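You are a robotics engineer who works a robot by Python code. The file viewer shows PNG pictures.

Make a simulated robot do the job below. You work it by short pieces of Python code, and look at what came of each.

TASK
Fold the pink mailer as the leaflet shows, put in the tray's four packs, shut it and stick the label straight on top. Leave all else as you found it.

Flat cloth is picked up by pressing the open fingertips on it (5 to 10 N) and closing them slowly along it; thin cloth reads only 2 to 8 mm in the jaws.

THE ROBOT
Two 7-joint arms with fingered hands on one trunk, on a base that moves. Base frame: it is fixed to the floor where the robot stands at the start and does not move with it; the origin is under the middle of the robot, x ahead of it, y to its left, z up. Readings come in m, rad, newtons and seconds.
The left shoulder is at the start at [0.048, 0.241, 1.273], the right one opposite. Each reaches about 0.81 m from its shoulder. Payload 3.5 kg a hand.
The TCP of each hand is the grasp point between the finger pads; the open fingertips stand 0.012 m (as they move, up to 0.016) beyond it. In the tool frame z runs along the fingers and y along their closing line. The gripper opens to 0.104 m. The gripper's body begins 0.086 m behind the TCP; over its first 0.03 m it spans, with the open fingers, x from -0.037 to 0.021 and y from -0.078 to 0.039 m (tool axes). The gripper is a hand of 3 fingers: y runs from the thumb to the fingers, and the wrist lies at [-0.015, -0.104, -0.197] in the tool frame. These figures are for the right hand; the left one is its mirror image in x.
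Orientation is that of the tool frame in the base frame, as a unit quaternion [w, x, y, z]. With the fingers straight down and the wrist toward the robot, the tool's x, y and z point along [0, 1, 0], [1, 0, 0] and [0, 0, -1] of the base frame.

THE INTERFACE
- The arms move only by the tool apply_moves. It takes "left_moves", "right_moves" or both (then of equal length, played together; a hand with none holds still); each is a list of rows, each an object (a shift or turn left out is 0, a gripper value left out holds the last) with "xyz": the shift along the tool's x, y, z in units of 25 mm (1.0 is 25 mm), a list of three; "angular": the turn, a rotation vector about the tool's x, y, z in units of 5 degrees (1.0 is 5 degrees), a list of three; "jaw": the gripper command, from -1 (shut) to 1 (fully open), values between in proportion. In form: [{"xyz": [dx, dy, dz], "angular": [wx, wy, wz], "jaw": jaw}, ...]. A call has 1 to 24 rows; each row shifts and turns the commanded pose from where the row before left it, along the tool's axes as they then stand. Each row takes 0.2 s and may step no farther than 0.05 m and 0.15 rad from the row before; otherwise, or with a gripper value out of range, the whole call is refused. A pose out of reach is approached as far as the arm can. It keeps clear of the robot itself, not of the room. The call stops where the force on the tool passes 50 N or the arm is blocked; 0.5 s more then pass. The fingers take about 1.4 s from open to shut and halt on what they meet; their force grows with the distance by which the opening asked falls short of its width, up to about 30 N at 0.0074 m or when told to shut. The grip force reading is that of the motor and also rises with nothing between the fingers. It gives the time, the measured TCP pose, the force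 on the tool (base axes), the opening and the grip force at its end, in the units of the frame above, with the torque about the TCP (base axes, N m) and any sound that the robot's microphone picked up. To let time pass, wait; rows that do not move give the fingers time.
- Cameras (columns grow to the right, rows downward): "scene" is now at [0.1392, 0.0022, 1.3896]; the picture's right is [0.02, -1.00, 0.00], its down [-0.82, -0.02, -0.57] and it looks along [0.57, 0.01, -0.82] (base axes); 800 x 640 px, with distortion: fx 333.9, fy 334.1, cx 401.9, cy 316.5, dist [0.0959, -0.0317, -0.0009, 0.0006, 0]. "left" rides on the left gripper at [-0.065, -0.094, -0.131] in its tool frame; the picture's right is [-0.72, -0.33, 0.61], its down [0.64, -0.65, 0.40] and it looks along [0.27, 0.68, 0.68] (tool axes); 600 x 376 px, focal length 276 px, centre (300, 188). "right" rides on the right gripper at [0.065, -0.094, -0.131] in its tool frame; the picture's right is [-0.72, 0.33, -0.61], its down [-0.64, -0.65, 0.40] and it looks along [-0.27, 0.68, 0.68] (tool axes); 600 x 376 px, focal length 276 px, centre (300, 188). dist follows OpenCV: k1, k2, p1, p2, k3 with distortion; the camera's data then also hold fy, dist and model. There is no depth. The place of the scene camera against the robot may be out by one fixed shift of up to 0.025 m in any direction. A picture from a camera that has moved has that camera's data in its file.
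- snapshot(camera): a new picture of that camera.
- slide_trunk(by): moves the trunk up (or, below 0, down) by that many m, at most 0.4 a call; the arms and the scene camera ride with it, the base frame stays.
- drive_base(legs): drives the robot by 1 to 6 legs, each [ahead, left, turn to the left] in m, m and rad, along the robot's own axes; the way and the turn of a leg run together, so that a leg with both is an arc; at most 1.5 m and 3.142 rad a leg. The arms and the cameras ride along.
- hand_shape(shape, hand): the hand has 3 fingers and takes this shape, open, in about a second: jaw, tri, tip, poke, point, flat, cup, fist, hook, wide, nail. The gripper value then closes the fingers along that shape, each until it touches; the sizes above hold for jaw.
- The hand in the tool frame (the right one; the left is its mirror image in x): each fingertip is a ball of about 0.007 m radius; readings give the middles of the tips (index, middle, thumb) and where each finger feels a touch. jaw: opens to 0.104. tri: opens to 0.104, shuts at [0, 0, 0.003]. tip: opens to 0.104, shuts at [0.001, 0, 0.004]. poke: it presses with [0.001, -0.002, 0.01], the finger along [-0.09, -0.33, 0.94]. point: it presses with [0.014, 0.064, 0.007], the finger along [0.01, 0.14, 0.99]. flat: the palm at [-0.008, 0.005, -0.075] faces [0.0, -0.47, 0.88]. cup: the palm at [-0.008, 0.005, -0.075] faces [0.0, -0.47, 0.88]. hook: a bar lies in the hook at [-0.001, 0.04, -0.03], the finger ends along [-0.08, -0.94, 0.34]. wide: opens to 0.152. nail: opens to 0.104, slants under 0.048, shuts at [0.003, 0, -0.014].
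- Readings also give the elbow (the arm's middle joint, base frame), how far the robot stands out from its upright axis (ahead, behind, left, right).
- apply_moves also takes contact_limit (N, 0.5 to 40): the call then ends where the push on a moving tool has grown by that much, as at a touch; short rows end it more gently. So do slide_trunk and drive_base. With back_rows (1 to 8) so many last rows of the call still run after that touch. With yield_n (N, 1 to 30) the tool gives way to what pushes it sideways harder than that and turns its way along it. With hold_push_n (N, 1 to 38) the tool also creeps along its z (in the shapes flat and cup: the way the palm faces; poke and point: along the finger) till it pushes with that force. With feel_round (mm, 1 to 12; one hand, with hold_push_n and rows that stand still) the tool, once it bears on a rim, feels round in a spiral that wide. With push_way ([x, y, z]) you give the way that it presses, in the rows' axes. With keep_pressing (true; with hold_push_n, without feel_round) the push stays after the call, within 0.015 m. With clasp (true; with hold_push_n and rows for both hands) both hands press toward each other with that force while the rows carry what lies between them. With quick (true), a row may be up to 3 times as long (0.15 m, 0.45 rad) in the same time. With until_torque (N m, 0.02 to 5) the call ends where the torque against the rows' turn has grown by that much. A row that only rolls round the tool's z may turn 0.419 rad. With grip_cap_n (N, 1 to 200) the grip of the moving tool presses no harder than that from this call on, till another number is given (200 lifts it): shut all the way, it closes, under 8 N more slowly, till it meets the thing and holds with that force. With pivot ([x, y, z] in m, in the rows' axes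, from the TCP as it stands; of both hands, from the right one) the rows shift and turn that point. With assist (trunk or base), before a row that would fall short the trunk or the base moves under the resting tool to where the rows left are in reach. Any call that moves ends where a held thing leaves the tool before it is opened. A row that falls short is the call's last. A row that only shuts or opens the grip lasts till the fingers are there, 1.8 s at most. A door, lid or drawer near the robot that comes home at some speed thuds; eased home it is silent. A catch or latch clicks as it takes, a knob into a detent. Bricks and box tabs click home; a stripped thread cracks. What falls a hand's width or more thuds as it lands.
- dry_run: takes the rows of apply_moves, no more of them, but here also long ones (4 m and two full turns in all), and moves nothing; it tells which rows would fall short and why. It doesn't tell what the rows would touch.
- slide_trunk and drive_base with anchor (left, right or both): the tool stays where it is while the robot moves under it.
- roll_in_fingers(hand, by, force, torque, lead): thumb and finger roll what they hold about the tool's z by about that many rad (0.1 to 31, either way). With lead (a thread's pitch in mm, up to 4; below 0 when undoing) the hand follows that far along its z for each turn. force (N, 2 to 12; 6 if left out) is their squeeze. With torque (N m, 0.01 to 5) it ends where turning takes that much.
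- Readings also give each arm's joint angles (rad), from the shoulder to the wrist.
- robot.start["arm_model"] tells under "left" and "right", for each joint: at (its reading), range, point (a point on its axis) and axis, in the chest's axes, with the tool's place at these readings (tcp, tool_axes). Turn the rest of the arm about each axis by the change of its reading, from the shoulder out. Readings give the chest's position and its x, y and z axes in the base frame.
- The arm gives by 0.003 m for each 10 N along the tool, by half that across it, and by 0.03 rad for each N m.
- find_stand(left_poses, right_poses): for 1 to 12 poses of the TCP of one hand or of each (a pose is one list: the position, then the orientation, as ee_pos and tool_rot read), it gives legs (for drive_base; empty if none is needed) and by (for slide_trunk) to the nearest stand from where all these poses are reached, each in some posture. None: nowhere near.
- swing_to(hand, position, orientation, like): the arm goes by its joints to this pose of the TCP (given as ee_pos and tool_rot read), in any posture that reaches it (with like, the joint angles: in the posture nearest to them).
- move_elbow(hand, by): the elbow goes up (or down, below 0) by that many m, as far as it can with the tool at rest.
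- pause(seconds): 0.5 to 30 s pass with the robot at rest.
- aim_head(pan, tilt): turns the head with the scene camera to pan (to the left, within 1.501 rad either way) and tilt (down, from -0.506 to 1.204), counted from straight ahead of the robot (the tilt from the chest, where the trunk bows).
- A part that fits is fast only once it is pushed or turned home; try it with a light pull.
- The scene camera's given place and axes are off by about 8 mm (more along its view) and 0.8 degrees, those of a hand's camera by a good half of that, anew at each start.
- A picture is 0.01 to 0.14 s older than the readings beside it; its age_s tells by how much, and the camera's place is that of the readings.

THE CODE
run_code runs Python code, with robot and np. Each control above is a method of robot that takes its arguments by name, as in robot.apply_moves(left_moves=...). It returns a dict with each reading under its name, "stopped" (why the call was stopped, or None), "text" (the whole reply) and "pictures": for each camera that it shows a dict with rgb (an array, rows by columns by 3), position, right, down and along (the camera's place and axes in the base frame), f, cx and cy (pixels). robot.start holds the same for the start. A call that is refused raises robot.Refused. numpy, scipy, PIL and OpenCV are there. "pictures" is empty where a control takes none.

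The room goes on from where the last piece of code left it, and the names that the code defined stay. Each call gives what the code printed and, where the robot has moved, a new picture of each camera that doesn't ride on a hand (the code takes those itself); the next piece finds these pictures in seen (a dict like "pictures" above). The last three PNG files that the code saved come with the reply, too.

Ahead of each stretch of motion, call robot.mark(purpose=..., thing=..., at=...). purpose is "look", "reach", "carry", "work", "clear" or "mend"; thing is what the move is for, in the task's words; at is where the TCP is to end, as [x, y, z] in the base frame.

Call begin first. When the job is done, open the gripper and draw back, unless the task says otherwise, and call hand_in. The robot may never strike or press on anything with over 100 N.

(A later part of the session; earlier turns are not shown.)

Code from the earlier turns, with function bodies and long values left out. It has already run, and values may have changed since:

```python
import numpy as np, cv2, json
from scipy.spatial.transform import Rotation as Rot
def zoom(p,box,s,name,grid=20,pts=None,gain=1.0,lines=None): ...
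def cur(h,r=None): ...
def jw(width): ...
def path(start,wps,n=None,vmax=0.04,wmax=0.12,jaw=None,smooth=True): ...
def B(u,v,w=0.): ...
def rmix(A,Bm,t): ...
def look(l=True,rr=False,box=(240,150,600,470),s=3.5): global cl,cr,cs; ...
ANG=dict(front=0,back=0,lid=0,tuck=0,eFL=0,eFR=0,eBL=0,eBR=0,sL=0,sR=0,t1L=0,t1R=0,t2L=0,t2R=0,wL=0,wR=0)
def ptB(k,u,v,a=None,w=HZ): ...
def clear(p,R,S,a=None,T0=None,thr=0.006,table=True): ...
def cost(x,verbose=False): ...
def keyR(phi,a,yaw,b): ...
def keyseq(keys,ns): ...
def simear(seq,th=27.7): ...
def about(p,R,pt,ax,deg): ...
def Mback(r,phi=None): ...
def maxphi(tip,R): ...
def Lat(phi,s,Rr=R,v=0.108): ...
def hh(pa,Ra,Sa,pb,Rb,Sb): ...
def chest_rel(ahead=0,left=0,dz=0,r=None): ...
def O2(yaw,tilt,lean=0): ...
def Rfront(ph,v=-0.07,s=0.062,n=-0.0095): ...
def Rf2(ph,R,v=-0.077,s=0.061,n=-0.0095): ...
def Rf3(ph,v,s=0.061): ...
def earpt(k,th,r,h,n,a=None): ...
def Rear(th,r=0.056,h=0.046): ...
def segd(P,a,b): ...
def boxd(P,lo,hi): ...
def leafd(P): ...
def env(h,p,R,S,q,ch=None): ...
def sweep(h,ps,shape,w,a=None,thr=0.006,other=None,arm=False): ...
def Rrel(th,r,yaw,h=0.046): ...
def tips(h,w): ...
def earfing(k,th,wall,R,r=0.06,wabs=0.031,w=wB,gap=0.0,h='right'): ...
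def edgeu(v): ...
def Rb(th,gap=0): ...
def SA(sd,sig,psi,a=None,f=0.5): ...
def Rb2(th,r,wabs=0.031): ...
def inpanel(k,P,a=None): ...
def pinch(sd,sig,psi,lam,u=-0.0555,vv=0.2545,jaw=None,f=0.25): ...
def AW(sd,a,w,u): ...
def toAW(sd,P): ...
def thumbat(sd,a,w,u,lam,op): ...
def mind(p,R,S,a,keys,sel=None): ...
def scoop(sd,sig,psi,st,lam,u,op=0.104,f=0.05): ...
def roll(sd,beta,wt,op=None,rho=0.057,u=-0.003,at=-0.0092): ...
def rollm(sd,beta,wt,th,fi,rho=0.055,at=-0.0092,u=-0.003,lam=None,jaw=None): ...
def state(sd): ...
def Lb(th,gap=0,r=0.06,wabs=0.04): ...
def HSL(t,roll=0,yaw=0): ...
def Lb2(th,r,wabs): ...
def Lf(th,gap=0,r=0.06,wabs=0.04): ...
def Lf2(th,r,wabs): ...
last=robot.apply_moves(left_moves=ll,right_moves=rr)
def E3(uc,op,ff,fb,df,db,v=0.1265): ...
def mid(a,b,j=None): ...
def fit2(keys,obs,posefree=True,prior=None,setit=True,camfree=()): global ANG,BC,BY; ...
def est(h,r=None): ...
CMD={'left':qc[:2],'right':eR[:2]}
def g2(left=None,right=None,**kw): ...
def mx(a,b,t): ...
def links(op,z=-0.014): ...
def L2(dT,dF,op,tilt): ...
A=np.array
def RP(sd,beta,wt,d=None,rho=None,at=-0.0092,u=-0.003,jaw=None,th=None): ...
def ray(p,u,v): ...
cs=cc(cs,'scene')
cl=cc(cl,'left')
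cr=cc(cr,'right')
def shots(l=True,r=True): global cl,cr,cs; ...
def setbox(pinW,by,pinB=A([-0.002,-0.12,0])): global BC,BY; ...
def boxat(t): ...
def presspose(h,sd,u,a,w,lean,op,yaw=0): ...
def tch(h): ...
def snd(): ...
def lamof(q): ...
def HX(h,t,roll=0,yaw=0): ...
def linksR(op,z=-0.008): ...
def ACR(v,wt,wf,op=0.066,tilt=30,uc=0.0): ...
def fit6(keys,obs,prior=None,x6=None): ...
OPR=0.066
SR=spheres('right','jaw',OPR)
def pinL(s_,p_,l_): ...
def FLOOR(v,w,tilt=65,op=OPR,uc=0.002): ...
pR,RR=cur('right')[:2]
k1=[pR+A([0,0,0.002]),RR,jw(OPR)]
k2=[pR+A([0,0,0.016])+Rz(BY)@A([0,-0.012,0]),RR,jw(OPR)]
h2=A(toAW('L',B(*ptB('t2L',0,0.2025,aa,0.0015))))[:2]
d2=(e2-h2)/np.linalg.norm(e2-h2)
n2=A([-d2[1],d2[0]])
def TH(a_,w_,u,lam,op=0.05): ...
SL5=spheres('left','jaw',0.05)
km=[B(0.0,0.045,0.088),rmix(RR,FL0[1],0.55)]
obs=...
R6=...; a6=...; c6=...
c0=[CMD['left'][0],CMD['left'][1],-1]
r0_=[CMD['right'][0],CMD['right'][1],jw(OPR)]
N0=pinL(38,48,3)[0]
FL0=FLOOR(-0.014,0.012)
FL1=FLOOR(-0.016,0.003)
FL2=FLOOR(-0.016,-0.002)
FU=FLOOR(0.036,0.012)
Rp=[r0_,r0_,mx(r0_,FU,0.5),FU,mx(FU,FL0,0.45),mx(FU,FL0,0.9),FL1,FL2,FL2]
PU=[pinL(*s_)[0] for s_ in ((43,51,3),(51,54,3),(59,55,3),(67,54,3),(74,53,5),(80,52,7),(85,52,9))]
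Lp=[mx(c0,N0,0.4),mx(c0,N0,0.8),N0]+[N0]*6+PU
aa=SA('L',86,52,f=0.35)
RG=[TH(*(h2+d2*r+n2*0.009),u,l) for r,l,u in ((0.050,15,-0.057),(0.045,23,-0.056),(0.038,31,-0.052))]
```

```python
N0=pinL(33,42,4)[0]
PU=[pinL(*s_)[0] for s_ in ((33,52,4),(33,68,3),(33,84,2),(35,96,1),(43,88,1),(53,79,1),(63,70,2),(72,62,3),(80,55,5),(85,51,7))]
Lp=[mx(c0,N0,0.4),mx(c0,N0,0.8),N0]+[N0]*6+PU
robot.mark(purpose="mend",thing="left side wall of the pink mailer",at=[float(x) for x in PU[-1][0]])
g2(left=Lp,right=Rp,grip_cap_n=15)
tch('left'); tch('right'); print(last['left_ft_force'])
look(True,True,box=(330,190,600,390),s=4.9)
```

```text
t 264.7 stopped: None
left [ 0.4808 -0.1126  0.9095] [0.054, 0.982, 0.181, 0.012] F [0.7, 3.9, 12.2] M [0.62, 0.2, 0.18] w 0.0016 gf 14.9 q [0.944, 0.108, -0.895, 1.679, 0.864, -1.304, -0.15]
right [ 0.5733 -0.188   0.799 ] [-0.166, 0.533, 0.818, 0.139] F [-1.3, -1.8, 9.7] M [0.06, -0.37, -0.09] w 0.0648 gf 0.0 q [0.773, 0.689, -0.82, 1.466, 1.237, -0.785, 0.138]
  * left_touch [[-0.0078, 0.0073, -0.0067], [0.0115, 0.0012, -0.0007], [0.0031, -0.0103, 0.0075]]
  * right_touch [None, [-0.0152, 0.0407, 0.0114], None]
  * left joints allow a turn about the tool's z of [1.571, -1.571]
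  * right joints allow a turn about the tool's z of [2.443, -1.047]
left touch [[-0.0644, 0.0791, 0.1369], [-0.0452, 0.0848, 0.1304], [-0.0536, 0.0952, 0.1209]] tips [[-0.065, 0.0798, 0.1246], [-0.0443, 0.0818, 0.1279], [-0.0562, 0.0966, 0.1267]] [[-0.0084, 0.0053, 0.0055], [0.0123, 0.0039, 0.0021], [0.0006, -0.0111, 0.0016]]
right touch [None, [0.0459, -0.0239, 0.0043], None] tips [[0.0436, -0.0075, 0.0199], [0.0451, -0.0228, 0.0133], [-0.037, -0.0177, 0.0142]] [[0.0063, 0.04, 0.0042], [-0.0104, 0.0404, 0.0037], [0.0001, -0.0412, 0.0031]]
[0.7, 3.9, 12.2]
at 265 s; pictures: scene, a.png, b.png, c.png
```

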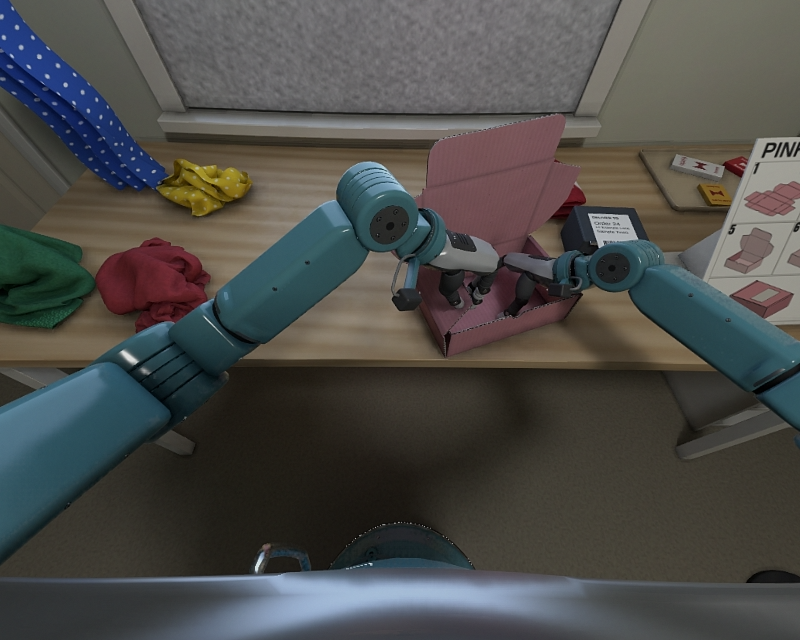

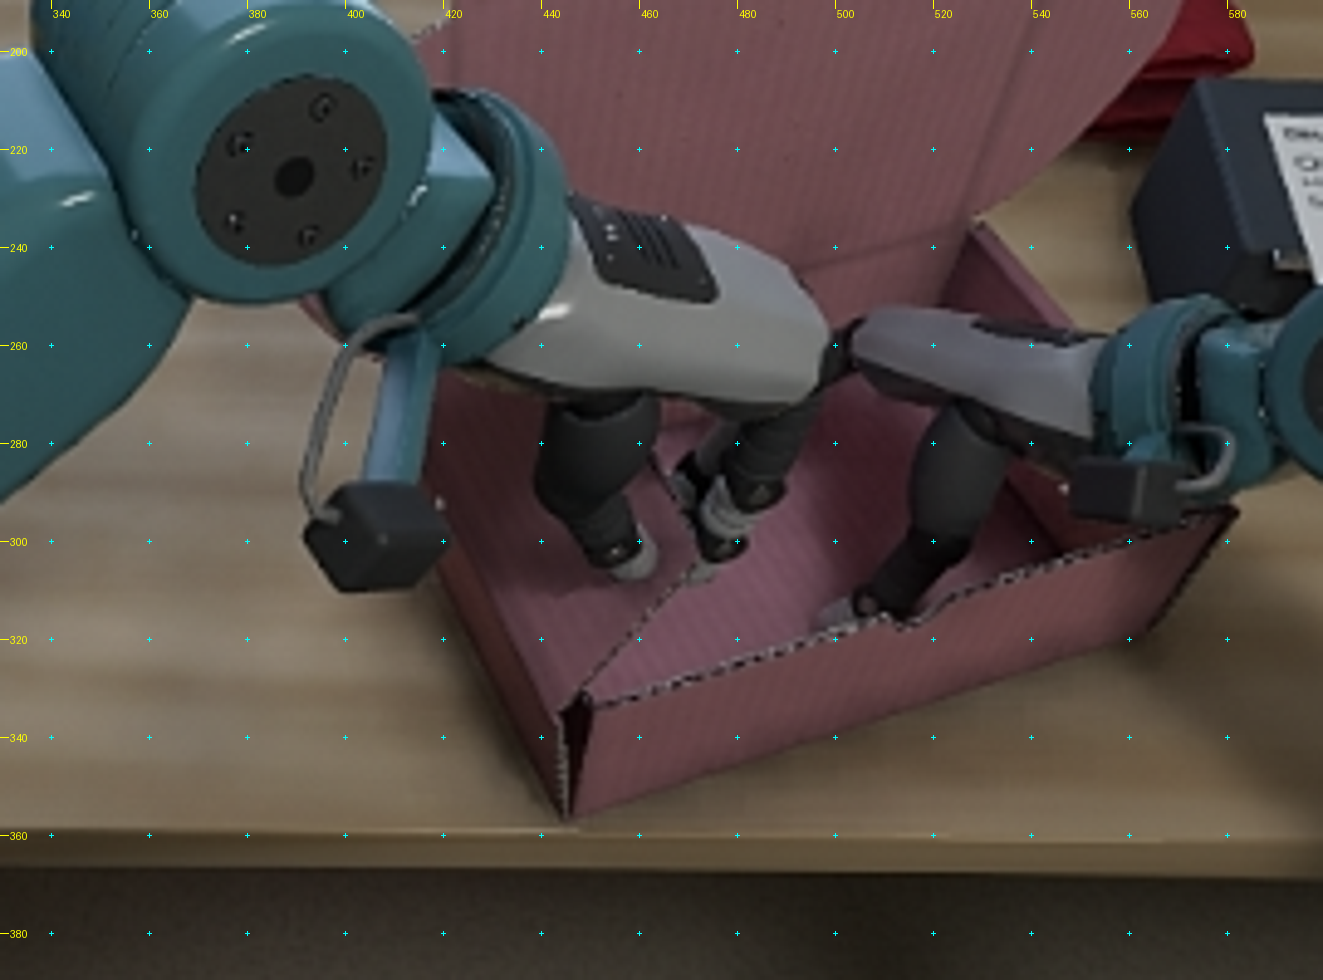

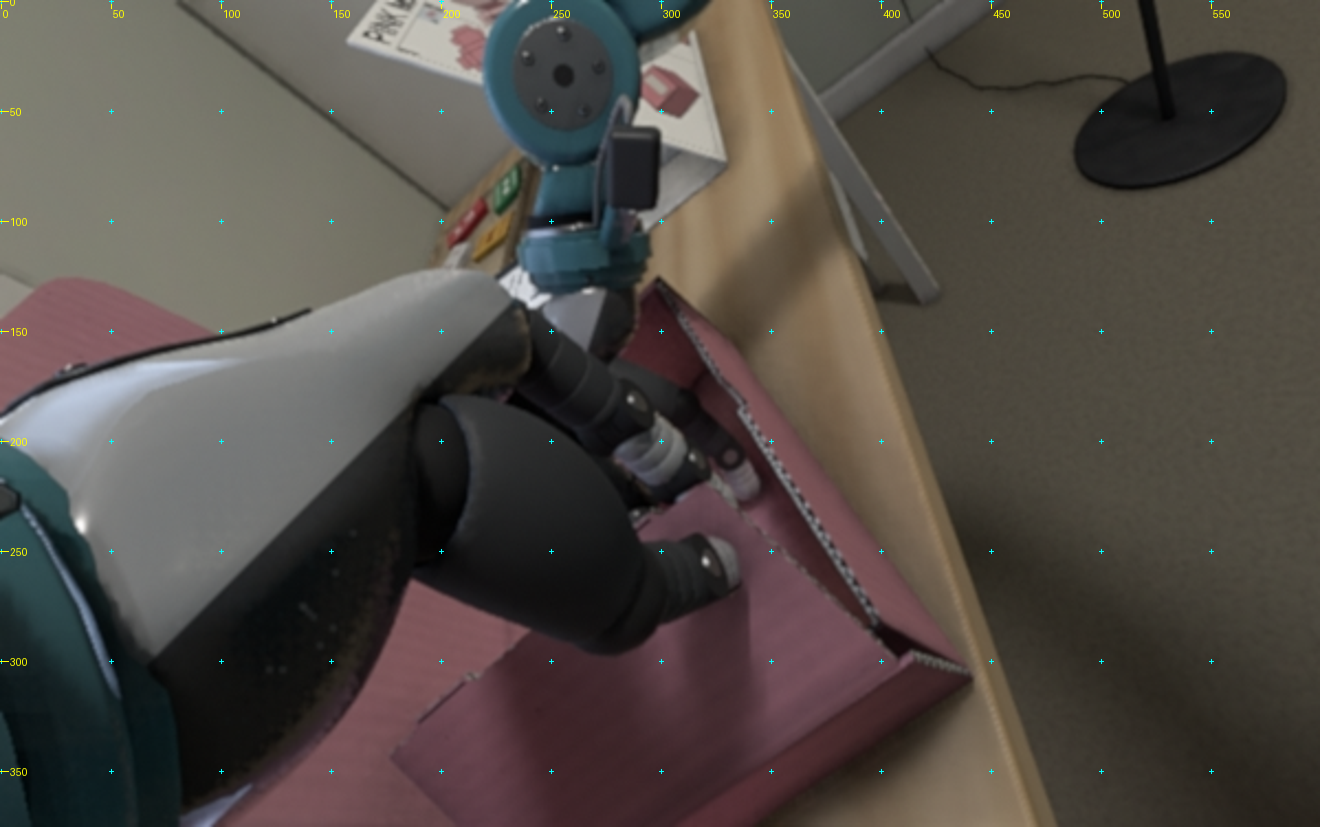

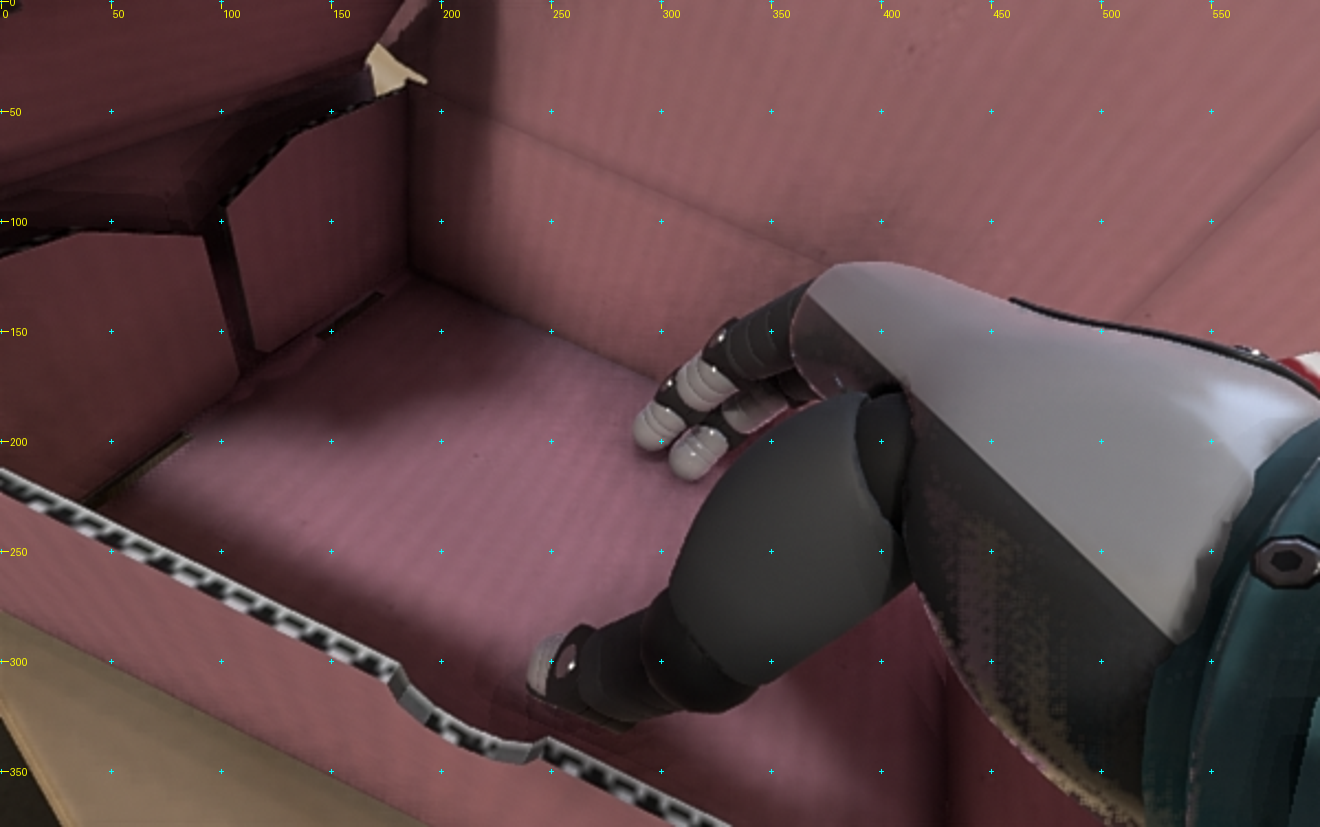

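```python
ANG.update(sL=85,t1L=15,t2L=36,eBL=88,eFL=88,front=90,back=86)
obs=[(cs,'front',-0.1525,0.1193,450,334),(cs,'floor',-0.08,0.121,445.5,357),(cs,'sL',-0.08,0.1955,444,335.5),(cs,'back',0.1505,-0.1193,529,235.5),(cs,'floor',-0.08,-0.123,564,318.5),(cs,'front',-0.1525,-0.1193,580,293.5),(cs,'t2L',-0.0737,0.273,472,304.5),
(cl,'t2L',0.0737,0.273,177,344),(cl,'t2L',-0.077,0.2025,409,299),(cl,'floor',-0.08,0.123,442,307),(cl,'front',-0.1525,0.1193,398,285),(cl,'sL',-0.08,0.1955,414,296),(cl,'front',-0.1525,-0.1193,300,128),
(cr,'floor',0.0772,0.118,186,123),(cr,'back',0.1505,0.1193,185,37),(cr,'eFL',-0.134,0.194,92,107),(cr,'eFL',-0.082,0.194,109,171),(cr,'eBL',0.134,0.194,103,94),(cr,'eBL',0.082,0.194,117,159)]
fit2(['sL','t1L','t2L','front','back','eBL','eFL'],obs,prior={'t1L':(12,6)})
tch('left'); state('L')
zoom(cs,(420,260,600,370),7,'a.png',grid=10,gain=1.8)
```

```text
{'sL': np.float64(84.0), 't1L': np.float64(-1.0), 't2L': np.float64(43.6), 'front': np.float64(92.0), 'back': np.float64(88.1), 'eBL': np.float64(89.0), 'eFL': np.float64(88.7)} [ 0.5712 -0.1778  0.78  ] 22.29 res [ 0.5 -1.2 -0.5 -0.1  0.5  1.7 -1.4 -0.2 -0.4  0.6 -1.5  0.   1.5 -1.5  0.2  0.6 -2.5  0.   2.5  1.1  0.6 -1.2  0.5  1.7 -2.2 -1.7  0.5  0.   1.7
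  0.9 -0.4 -0.6  0.   1.8 -0.9 -0.8  0.5  2.2 -2.2]
left touch [[-0.0669, 0.0883, 0.1369], [-0.0474, 0.0932, 0.1304], [-0.0556, 0.104, 0.1209]] tips [[-0.0674, 0.089, 0.1246], [-0.0467, 0.0902, 0.1279], [-0.058, 0.1055, 0.1267]] [[-0.0084, 0.0053, 0.0055], [0.0123, 0.0039, 0.0021], [0.0006, -0.0111, 0.0016]]
thumb [ 0.0175  0.1267 -0.058 ] fingers [ 0.0334  0.1262 -0.057 ] rho 0.0567 beta 34 tool y [0.0053, 0.0039, -0.0111] F [0.7, 3.9, 12.2] gf 14.9 [[-0.0078, 0.0073, -0.0067], [0.0115, 0.0012, -0.0007], [0.0031, -0.0103, 0.0075]]
at 265 s; pictures: a.png
```

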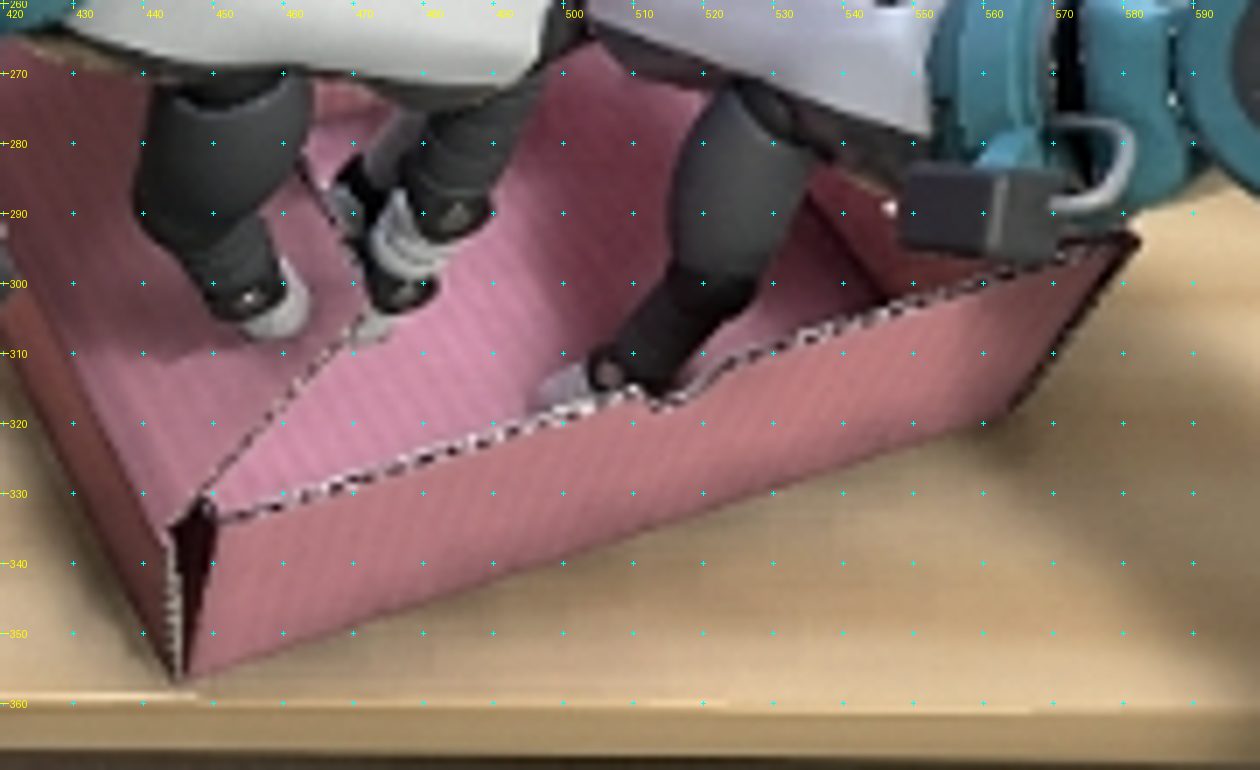

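```python
aa=SA('L',85,47,f=0.1); aa.update(eFL=88,eBL=88,front=90,back=87)
h2=A(toAW('L',B(*ptB('t2L',0,0.2025,aa,0.0015))))[:2]; e2=A(toAW('L',B(*ptB('t2L',0,0.273,aa,0.0015))))[:2]; d2=(e2-h2)/np.linalg.norm(e2-h2); n2=A([-d2[1],d2[0]])
RG=[TH(*(h2+d2*r+n2*0.0095),u,l) for r,l,u in ((0.050,12,-0.057),(0.047,19,-0.056),(0.042,27,-0.053),(0.035,35,-0.047),(0.027,43,-0.040),(0.019,51,-0.032),(0.011,58,-0.024),(0.004,62,-0.016))]+[TH(-0.013,0.079,-0.009,62),TH(-0.0115,0.068,-0.004,59),TH(-0.010,0.066,-0.003,54)]
c0=[CMD['left'][0],CMD['left'][1],jw(0.05)]
Lp=[c0,mx(c0,RG[0],0.5)]+RG
pR,RR=cur('right')[:2]
for q in Lp: print(np.round(toAW('L',q[0]),3),clear(q[0],q[1],SL5,aa,thr=0.008),hh(q[0],q[1],SL5,pR,RR,SR))
robot.mark(purpose="reach",thing="left inner wall of the pink mailer",at=[float(x) for x in Lp[-1][0]])
g2(left=Lp)
state('L')
look(True,True,box=(330,190,600,390),s=4.9)
```

```text
[ 0.03   0.124 -0.059]  i6-cam 48
[ 0.041  0.13  -0.058] t2L:t0_[7] i6-cam 42
[ 0.051  0.135 -0.057] t2L:t0_[1] i5-cam 38
[ 0.048  0.136 -0.056] t2L:t0_[1] i4-cam 44
[ 0.042  0.137 -0.053] t2L:t0_[1] i3-cam 53
[ 0.035  0.135 -0.047] t2L:t0_[1] i2-cam 65
[ 0.026  0.133 -0.04 ] t2L:t0_[1] i0-cam 78
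[ 0.017  0.13  -0.032] t2L:t0_[1] i0-cam 92
[ 0.008  0.126 -0.024] t1L:t0+[8] t2L:t0_[1] i0-cam 106
[ 0.002  0.122 -0.016] t1L:t0_[3] t2L:t0_[1] i0-cam 118
[-0.     0.11  -0.009] sL:t0_[-0] t1L:t0_[-2] t2L:t0_[-1] i0-cam 126
[ 0.003  0.098 -0.004] eFL:t0_[8] sL:t0_[-3] t1L:t0_[-0] t2L:i0_[-2] m0-i8 124
[ 0.007  0.094 -0.003] eFL:t0_[5] eBL:t0_[7] sL:t0_[-5] t1L:t0_[1] t2L:m1_[-5] m0-i7 117
t 270.5 stopped: None
left [ 0.5226 -0.071   0.8754] [0.447, 0.873, 0.174, 0.089] F [-0.2, 1.0, 0.5] M [0.0, -0.03, -0.02] w 0.0506 gf 0.0 q [0.508, 0.246, -0.595, 1.466, 1.913, -0.668, -1.482]
  * left_touch [None, [0.0071, 0.0322, 0.0126], [0.0, -0.0286, 0.008]]
  * right_touch [None, [-0.0145, 0.04, 0.0122], None]
  * left joints allow a turn about the tool's z of [5.236, -0.349]
thumb [-0.0116  0.0669 -0.004 ] fingers [ 0.028   0.1192 -0.0016] rho 0.0479 beta 33 tool y [0.0317, 0.033, -0.0332] F [-0.2, 1.0, 0.5] gf 0.0 [None, [0.0071, 0.0322, 0.0126], [0.0, -0.0286, 0.008]]
at 271 s; pictures: scene, a.png, b.png, c.png
```

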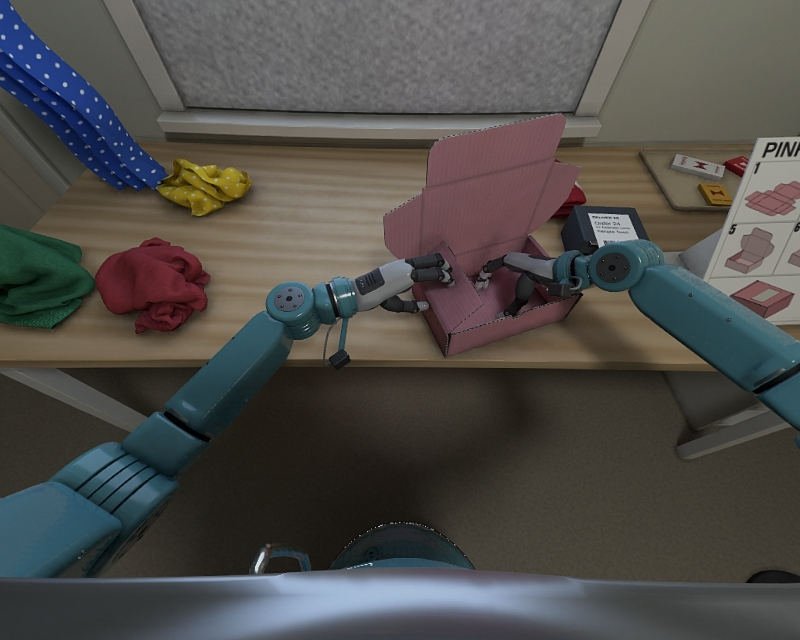

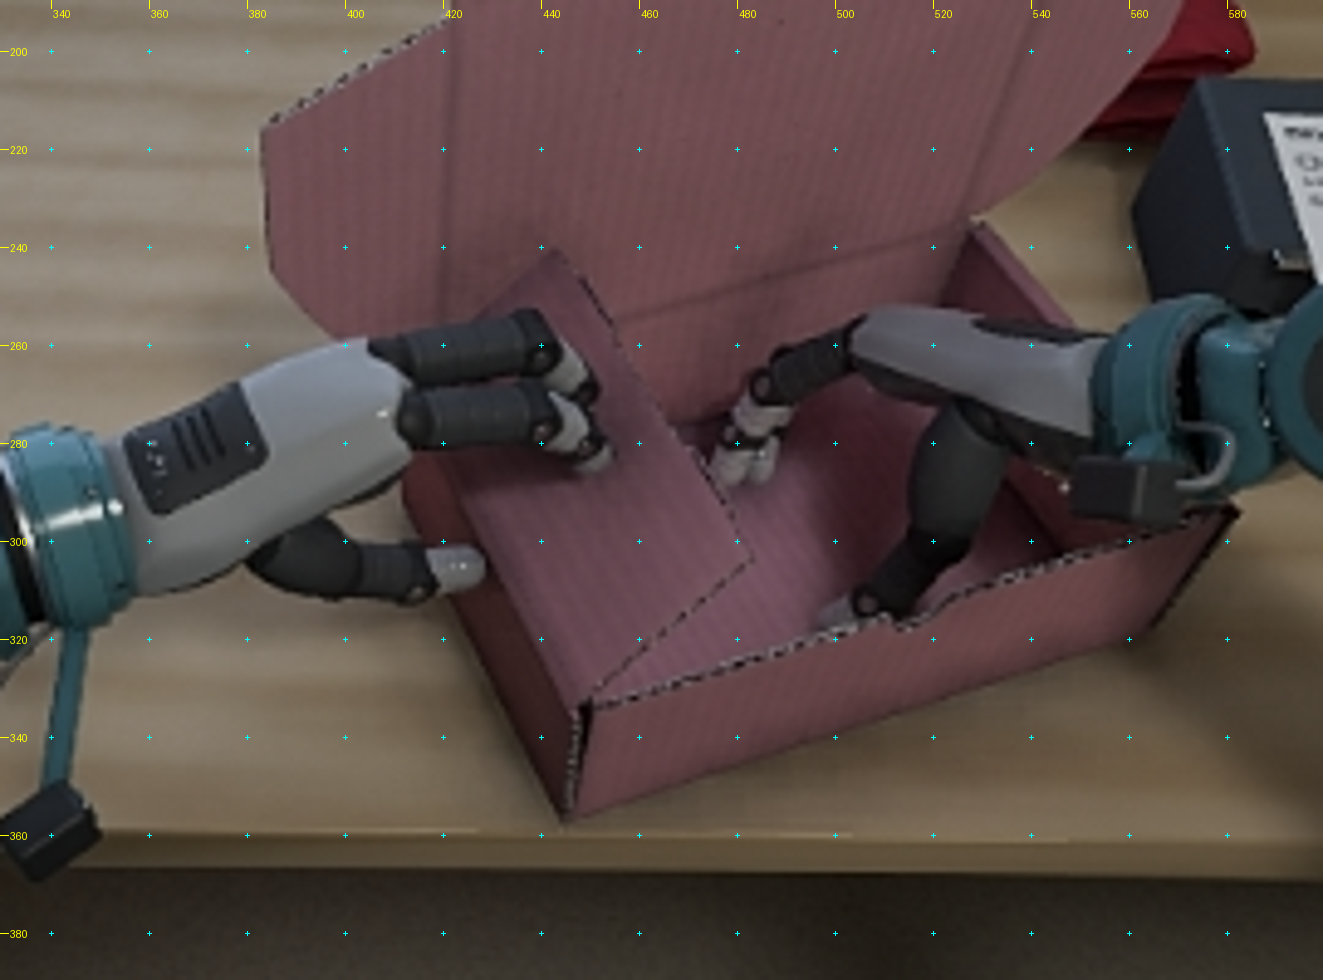

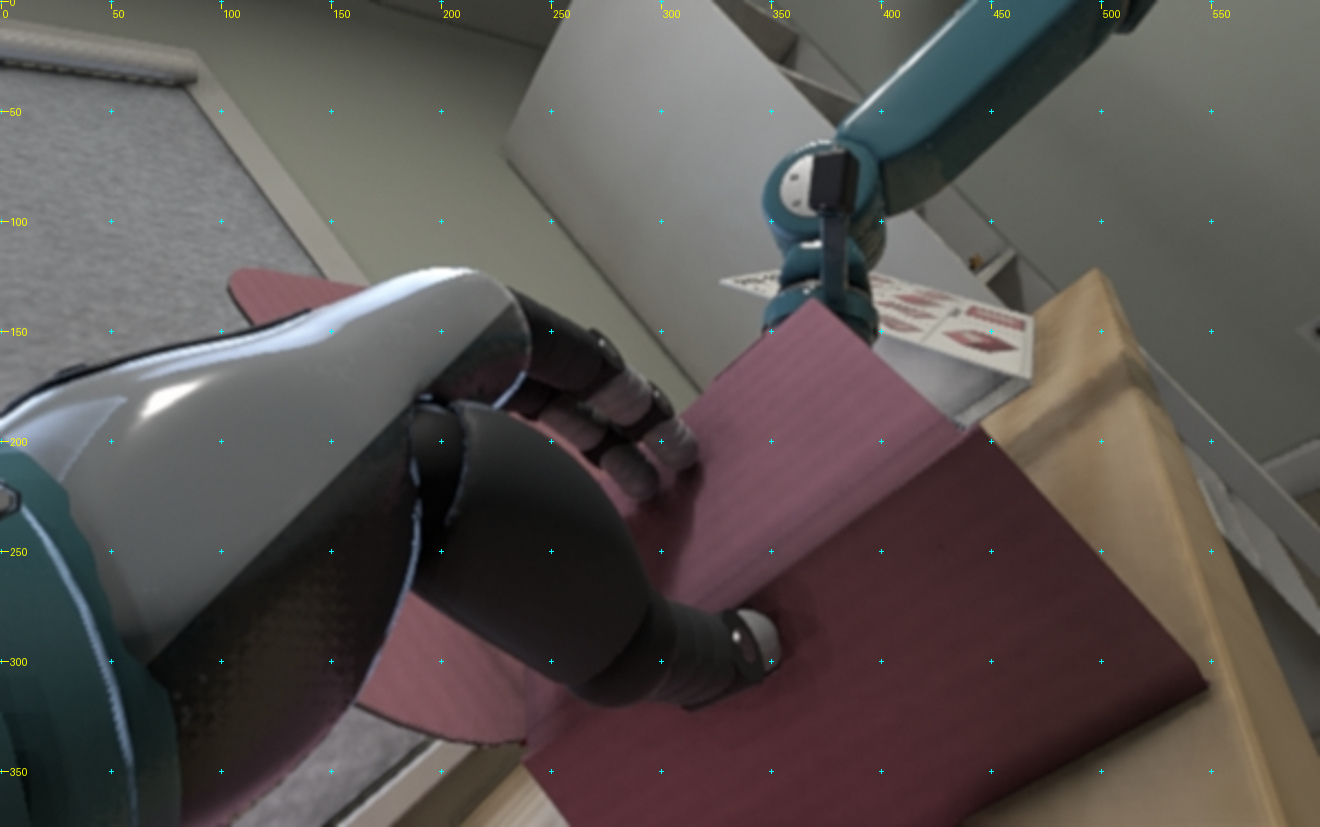

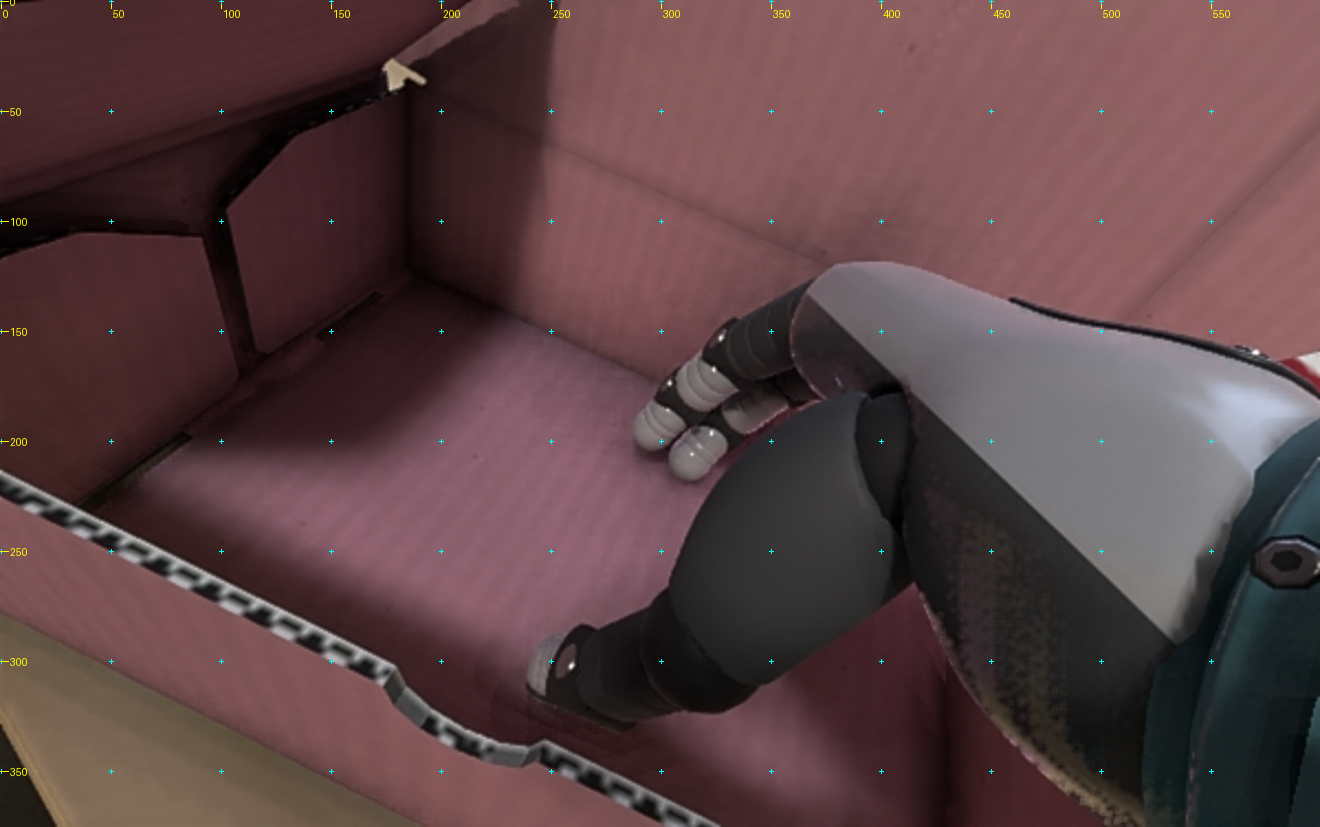

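```python
zoom(cl,(350,120,480,260),8,'a.png',grid=10,gain=2.0)
zoom(cs,(425,290,495,362),14,'b.png',grid=10,gain=2.0)
zoom(cr,(100,0,260,110),8,'c.png',grid=10,gain=3.0)
```

```text
at 271 s; pictures: a.png, b.png, c.png
```

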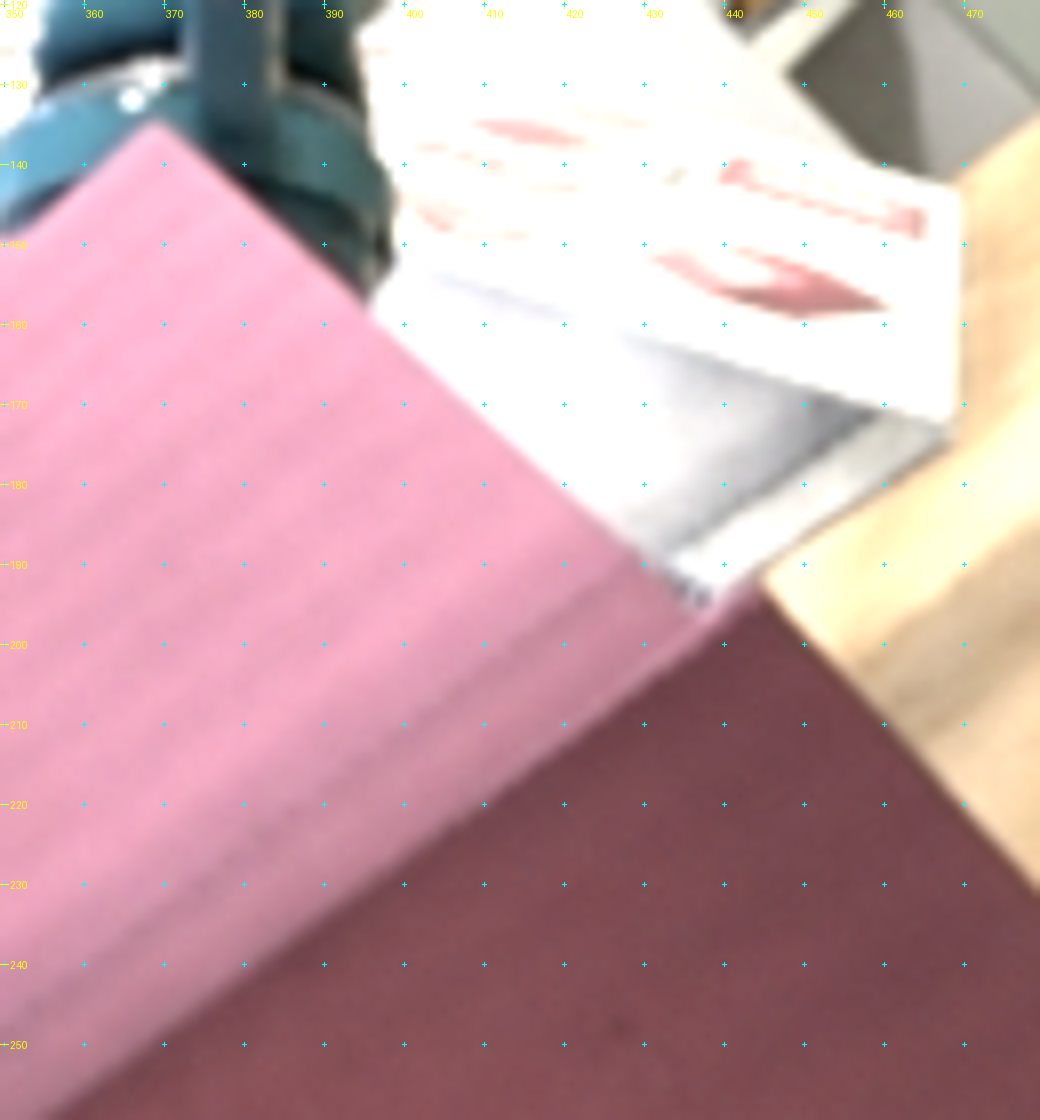

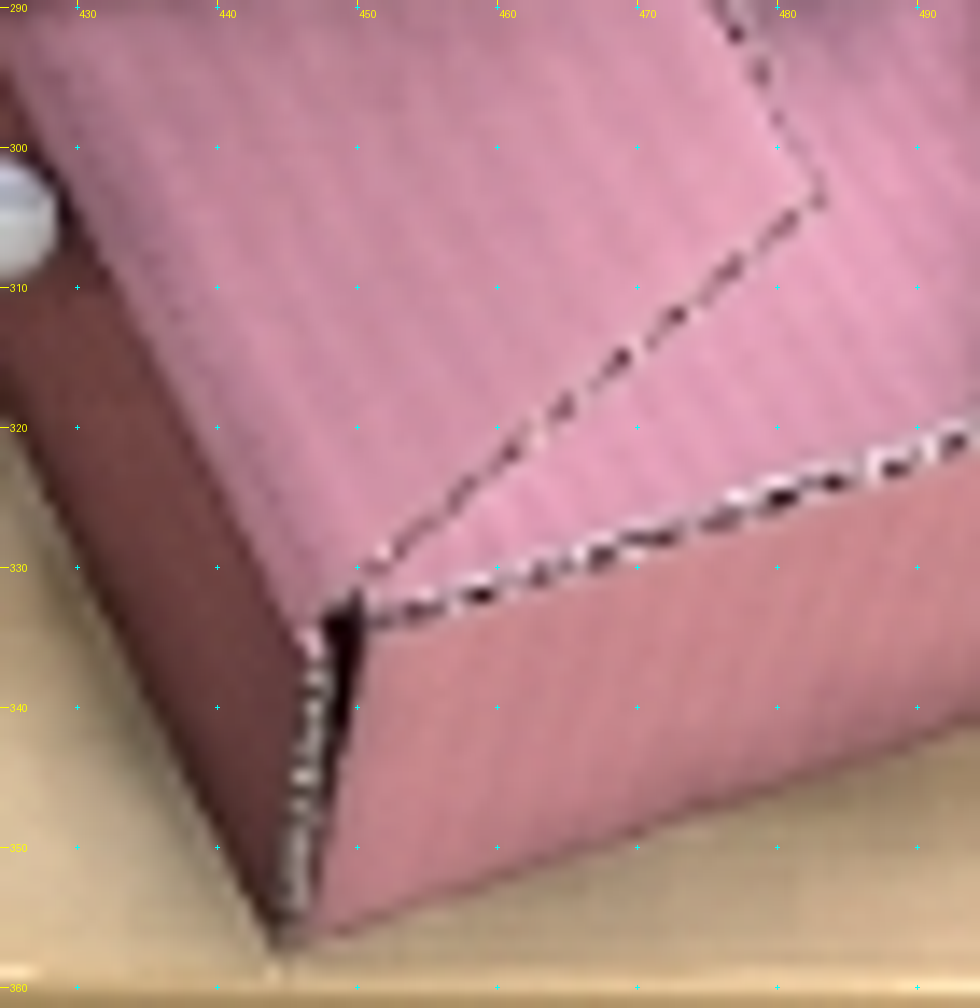

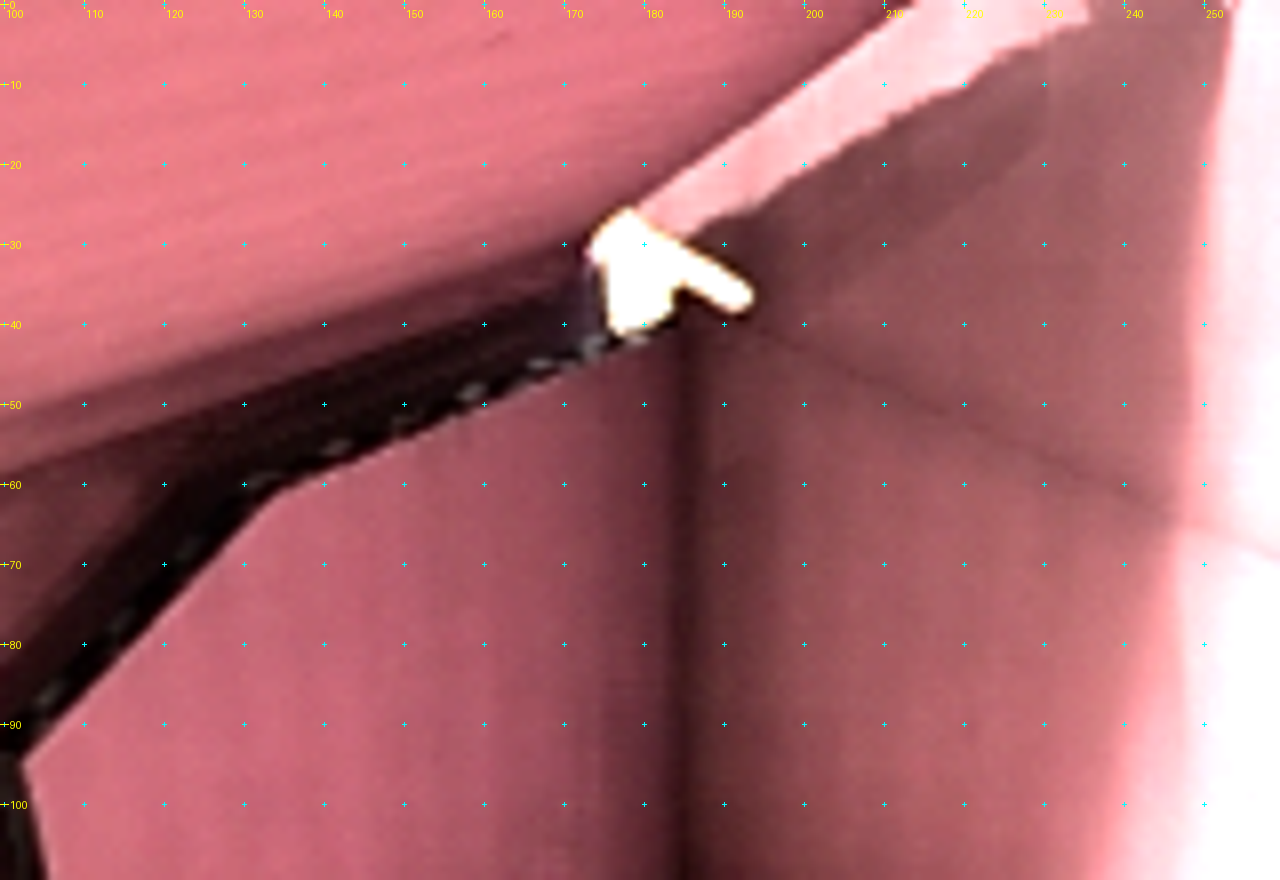

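```python
S1=[RP('L',b,wt,d=0.066,jaw=jw(0.05),at=-0.0095) for b,wt in ((41,0.0655),(50,0.065),(58,0.064),(66,0.062),(75,0.059),(84,0.056),(93,0.052),(102,0.049))]
robot.mark(purpose="work",thing="left inner wall of the pink mailer",at=[float(x) for x in S1[-1][0]])
g2(left=S1,contact_limit=10)
state('L')
look(True,True,box=(330,190,600,390),s=4.9)
```

```text
beta 41 rho 0.0483 lam 49.2 op 0.0500 [0.0337 0.1154]
beta 50 rho 0.0481 lam 42.9 op 0.0500 [0.0389 0.1099]
beta 58 rho 0.0480 lam 37.8 op 0.0500 [0.0427 0.1044]
beta 66 rho 0.0477 lam 33.5 op 0.0500 [0.0456 0.0984]
beta 75 rho 0.0477 lam 29.3 op 0.0500 [0.048  0.0913]
beta 84 rho 0.0485 lam 25.2 op 0.0500 [0.0502 0.0841]
beta 93 rho 0.0499 lam 21.7 op 0.0500 [0.0518 0.0764]
beta 102 rho 0.0529 lam 16.7 op 0.0500 [0.0537 0.068 ]
t 272.8 stopped: None
left [ 0.5285 -0.084   0.841 ] [0.143, 0.97, 0.194, 0.03] F [-0.5, 0.1, 1.8] M [-0.07, -0.09, -0.04] w 0.0498 gf 0.1 q [0.916, 0.283, -1.016, 1.494, 1.094, -0.82, -0.391]
  * left_touch [None, [0.0112, 0.0294, 0.013], None]
  * right_touch [None, [-0.0149, 0.0403, 0.0122], None]
  * left joints allow a turn about the tool's z of [1.396, -1.571]
thumb [-0.011   0.0489 -0.0036] fingers [ 0.0516  0.066  -0.0009] rho 0.0512 beta 105 tool y [0.0317, 0.0316, -0.0332] F [-0.5, 0.1, 1.8] gf 0.1 [None, [0.0112, 0.0294, 0.013], None]
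at 273 s; pictures: scene, a.png, b.png, c.png
```

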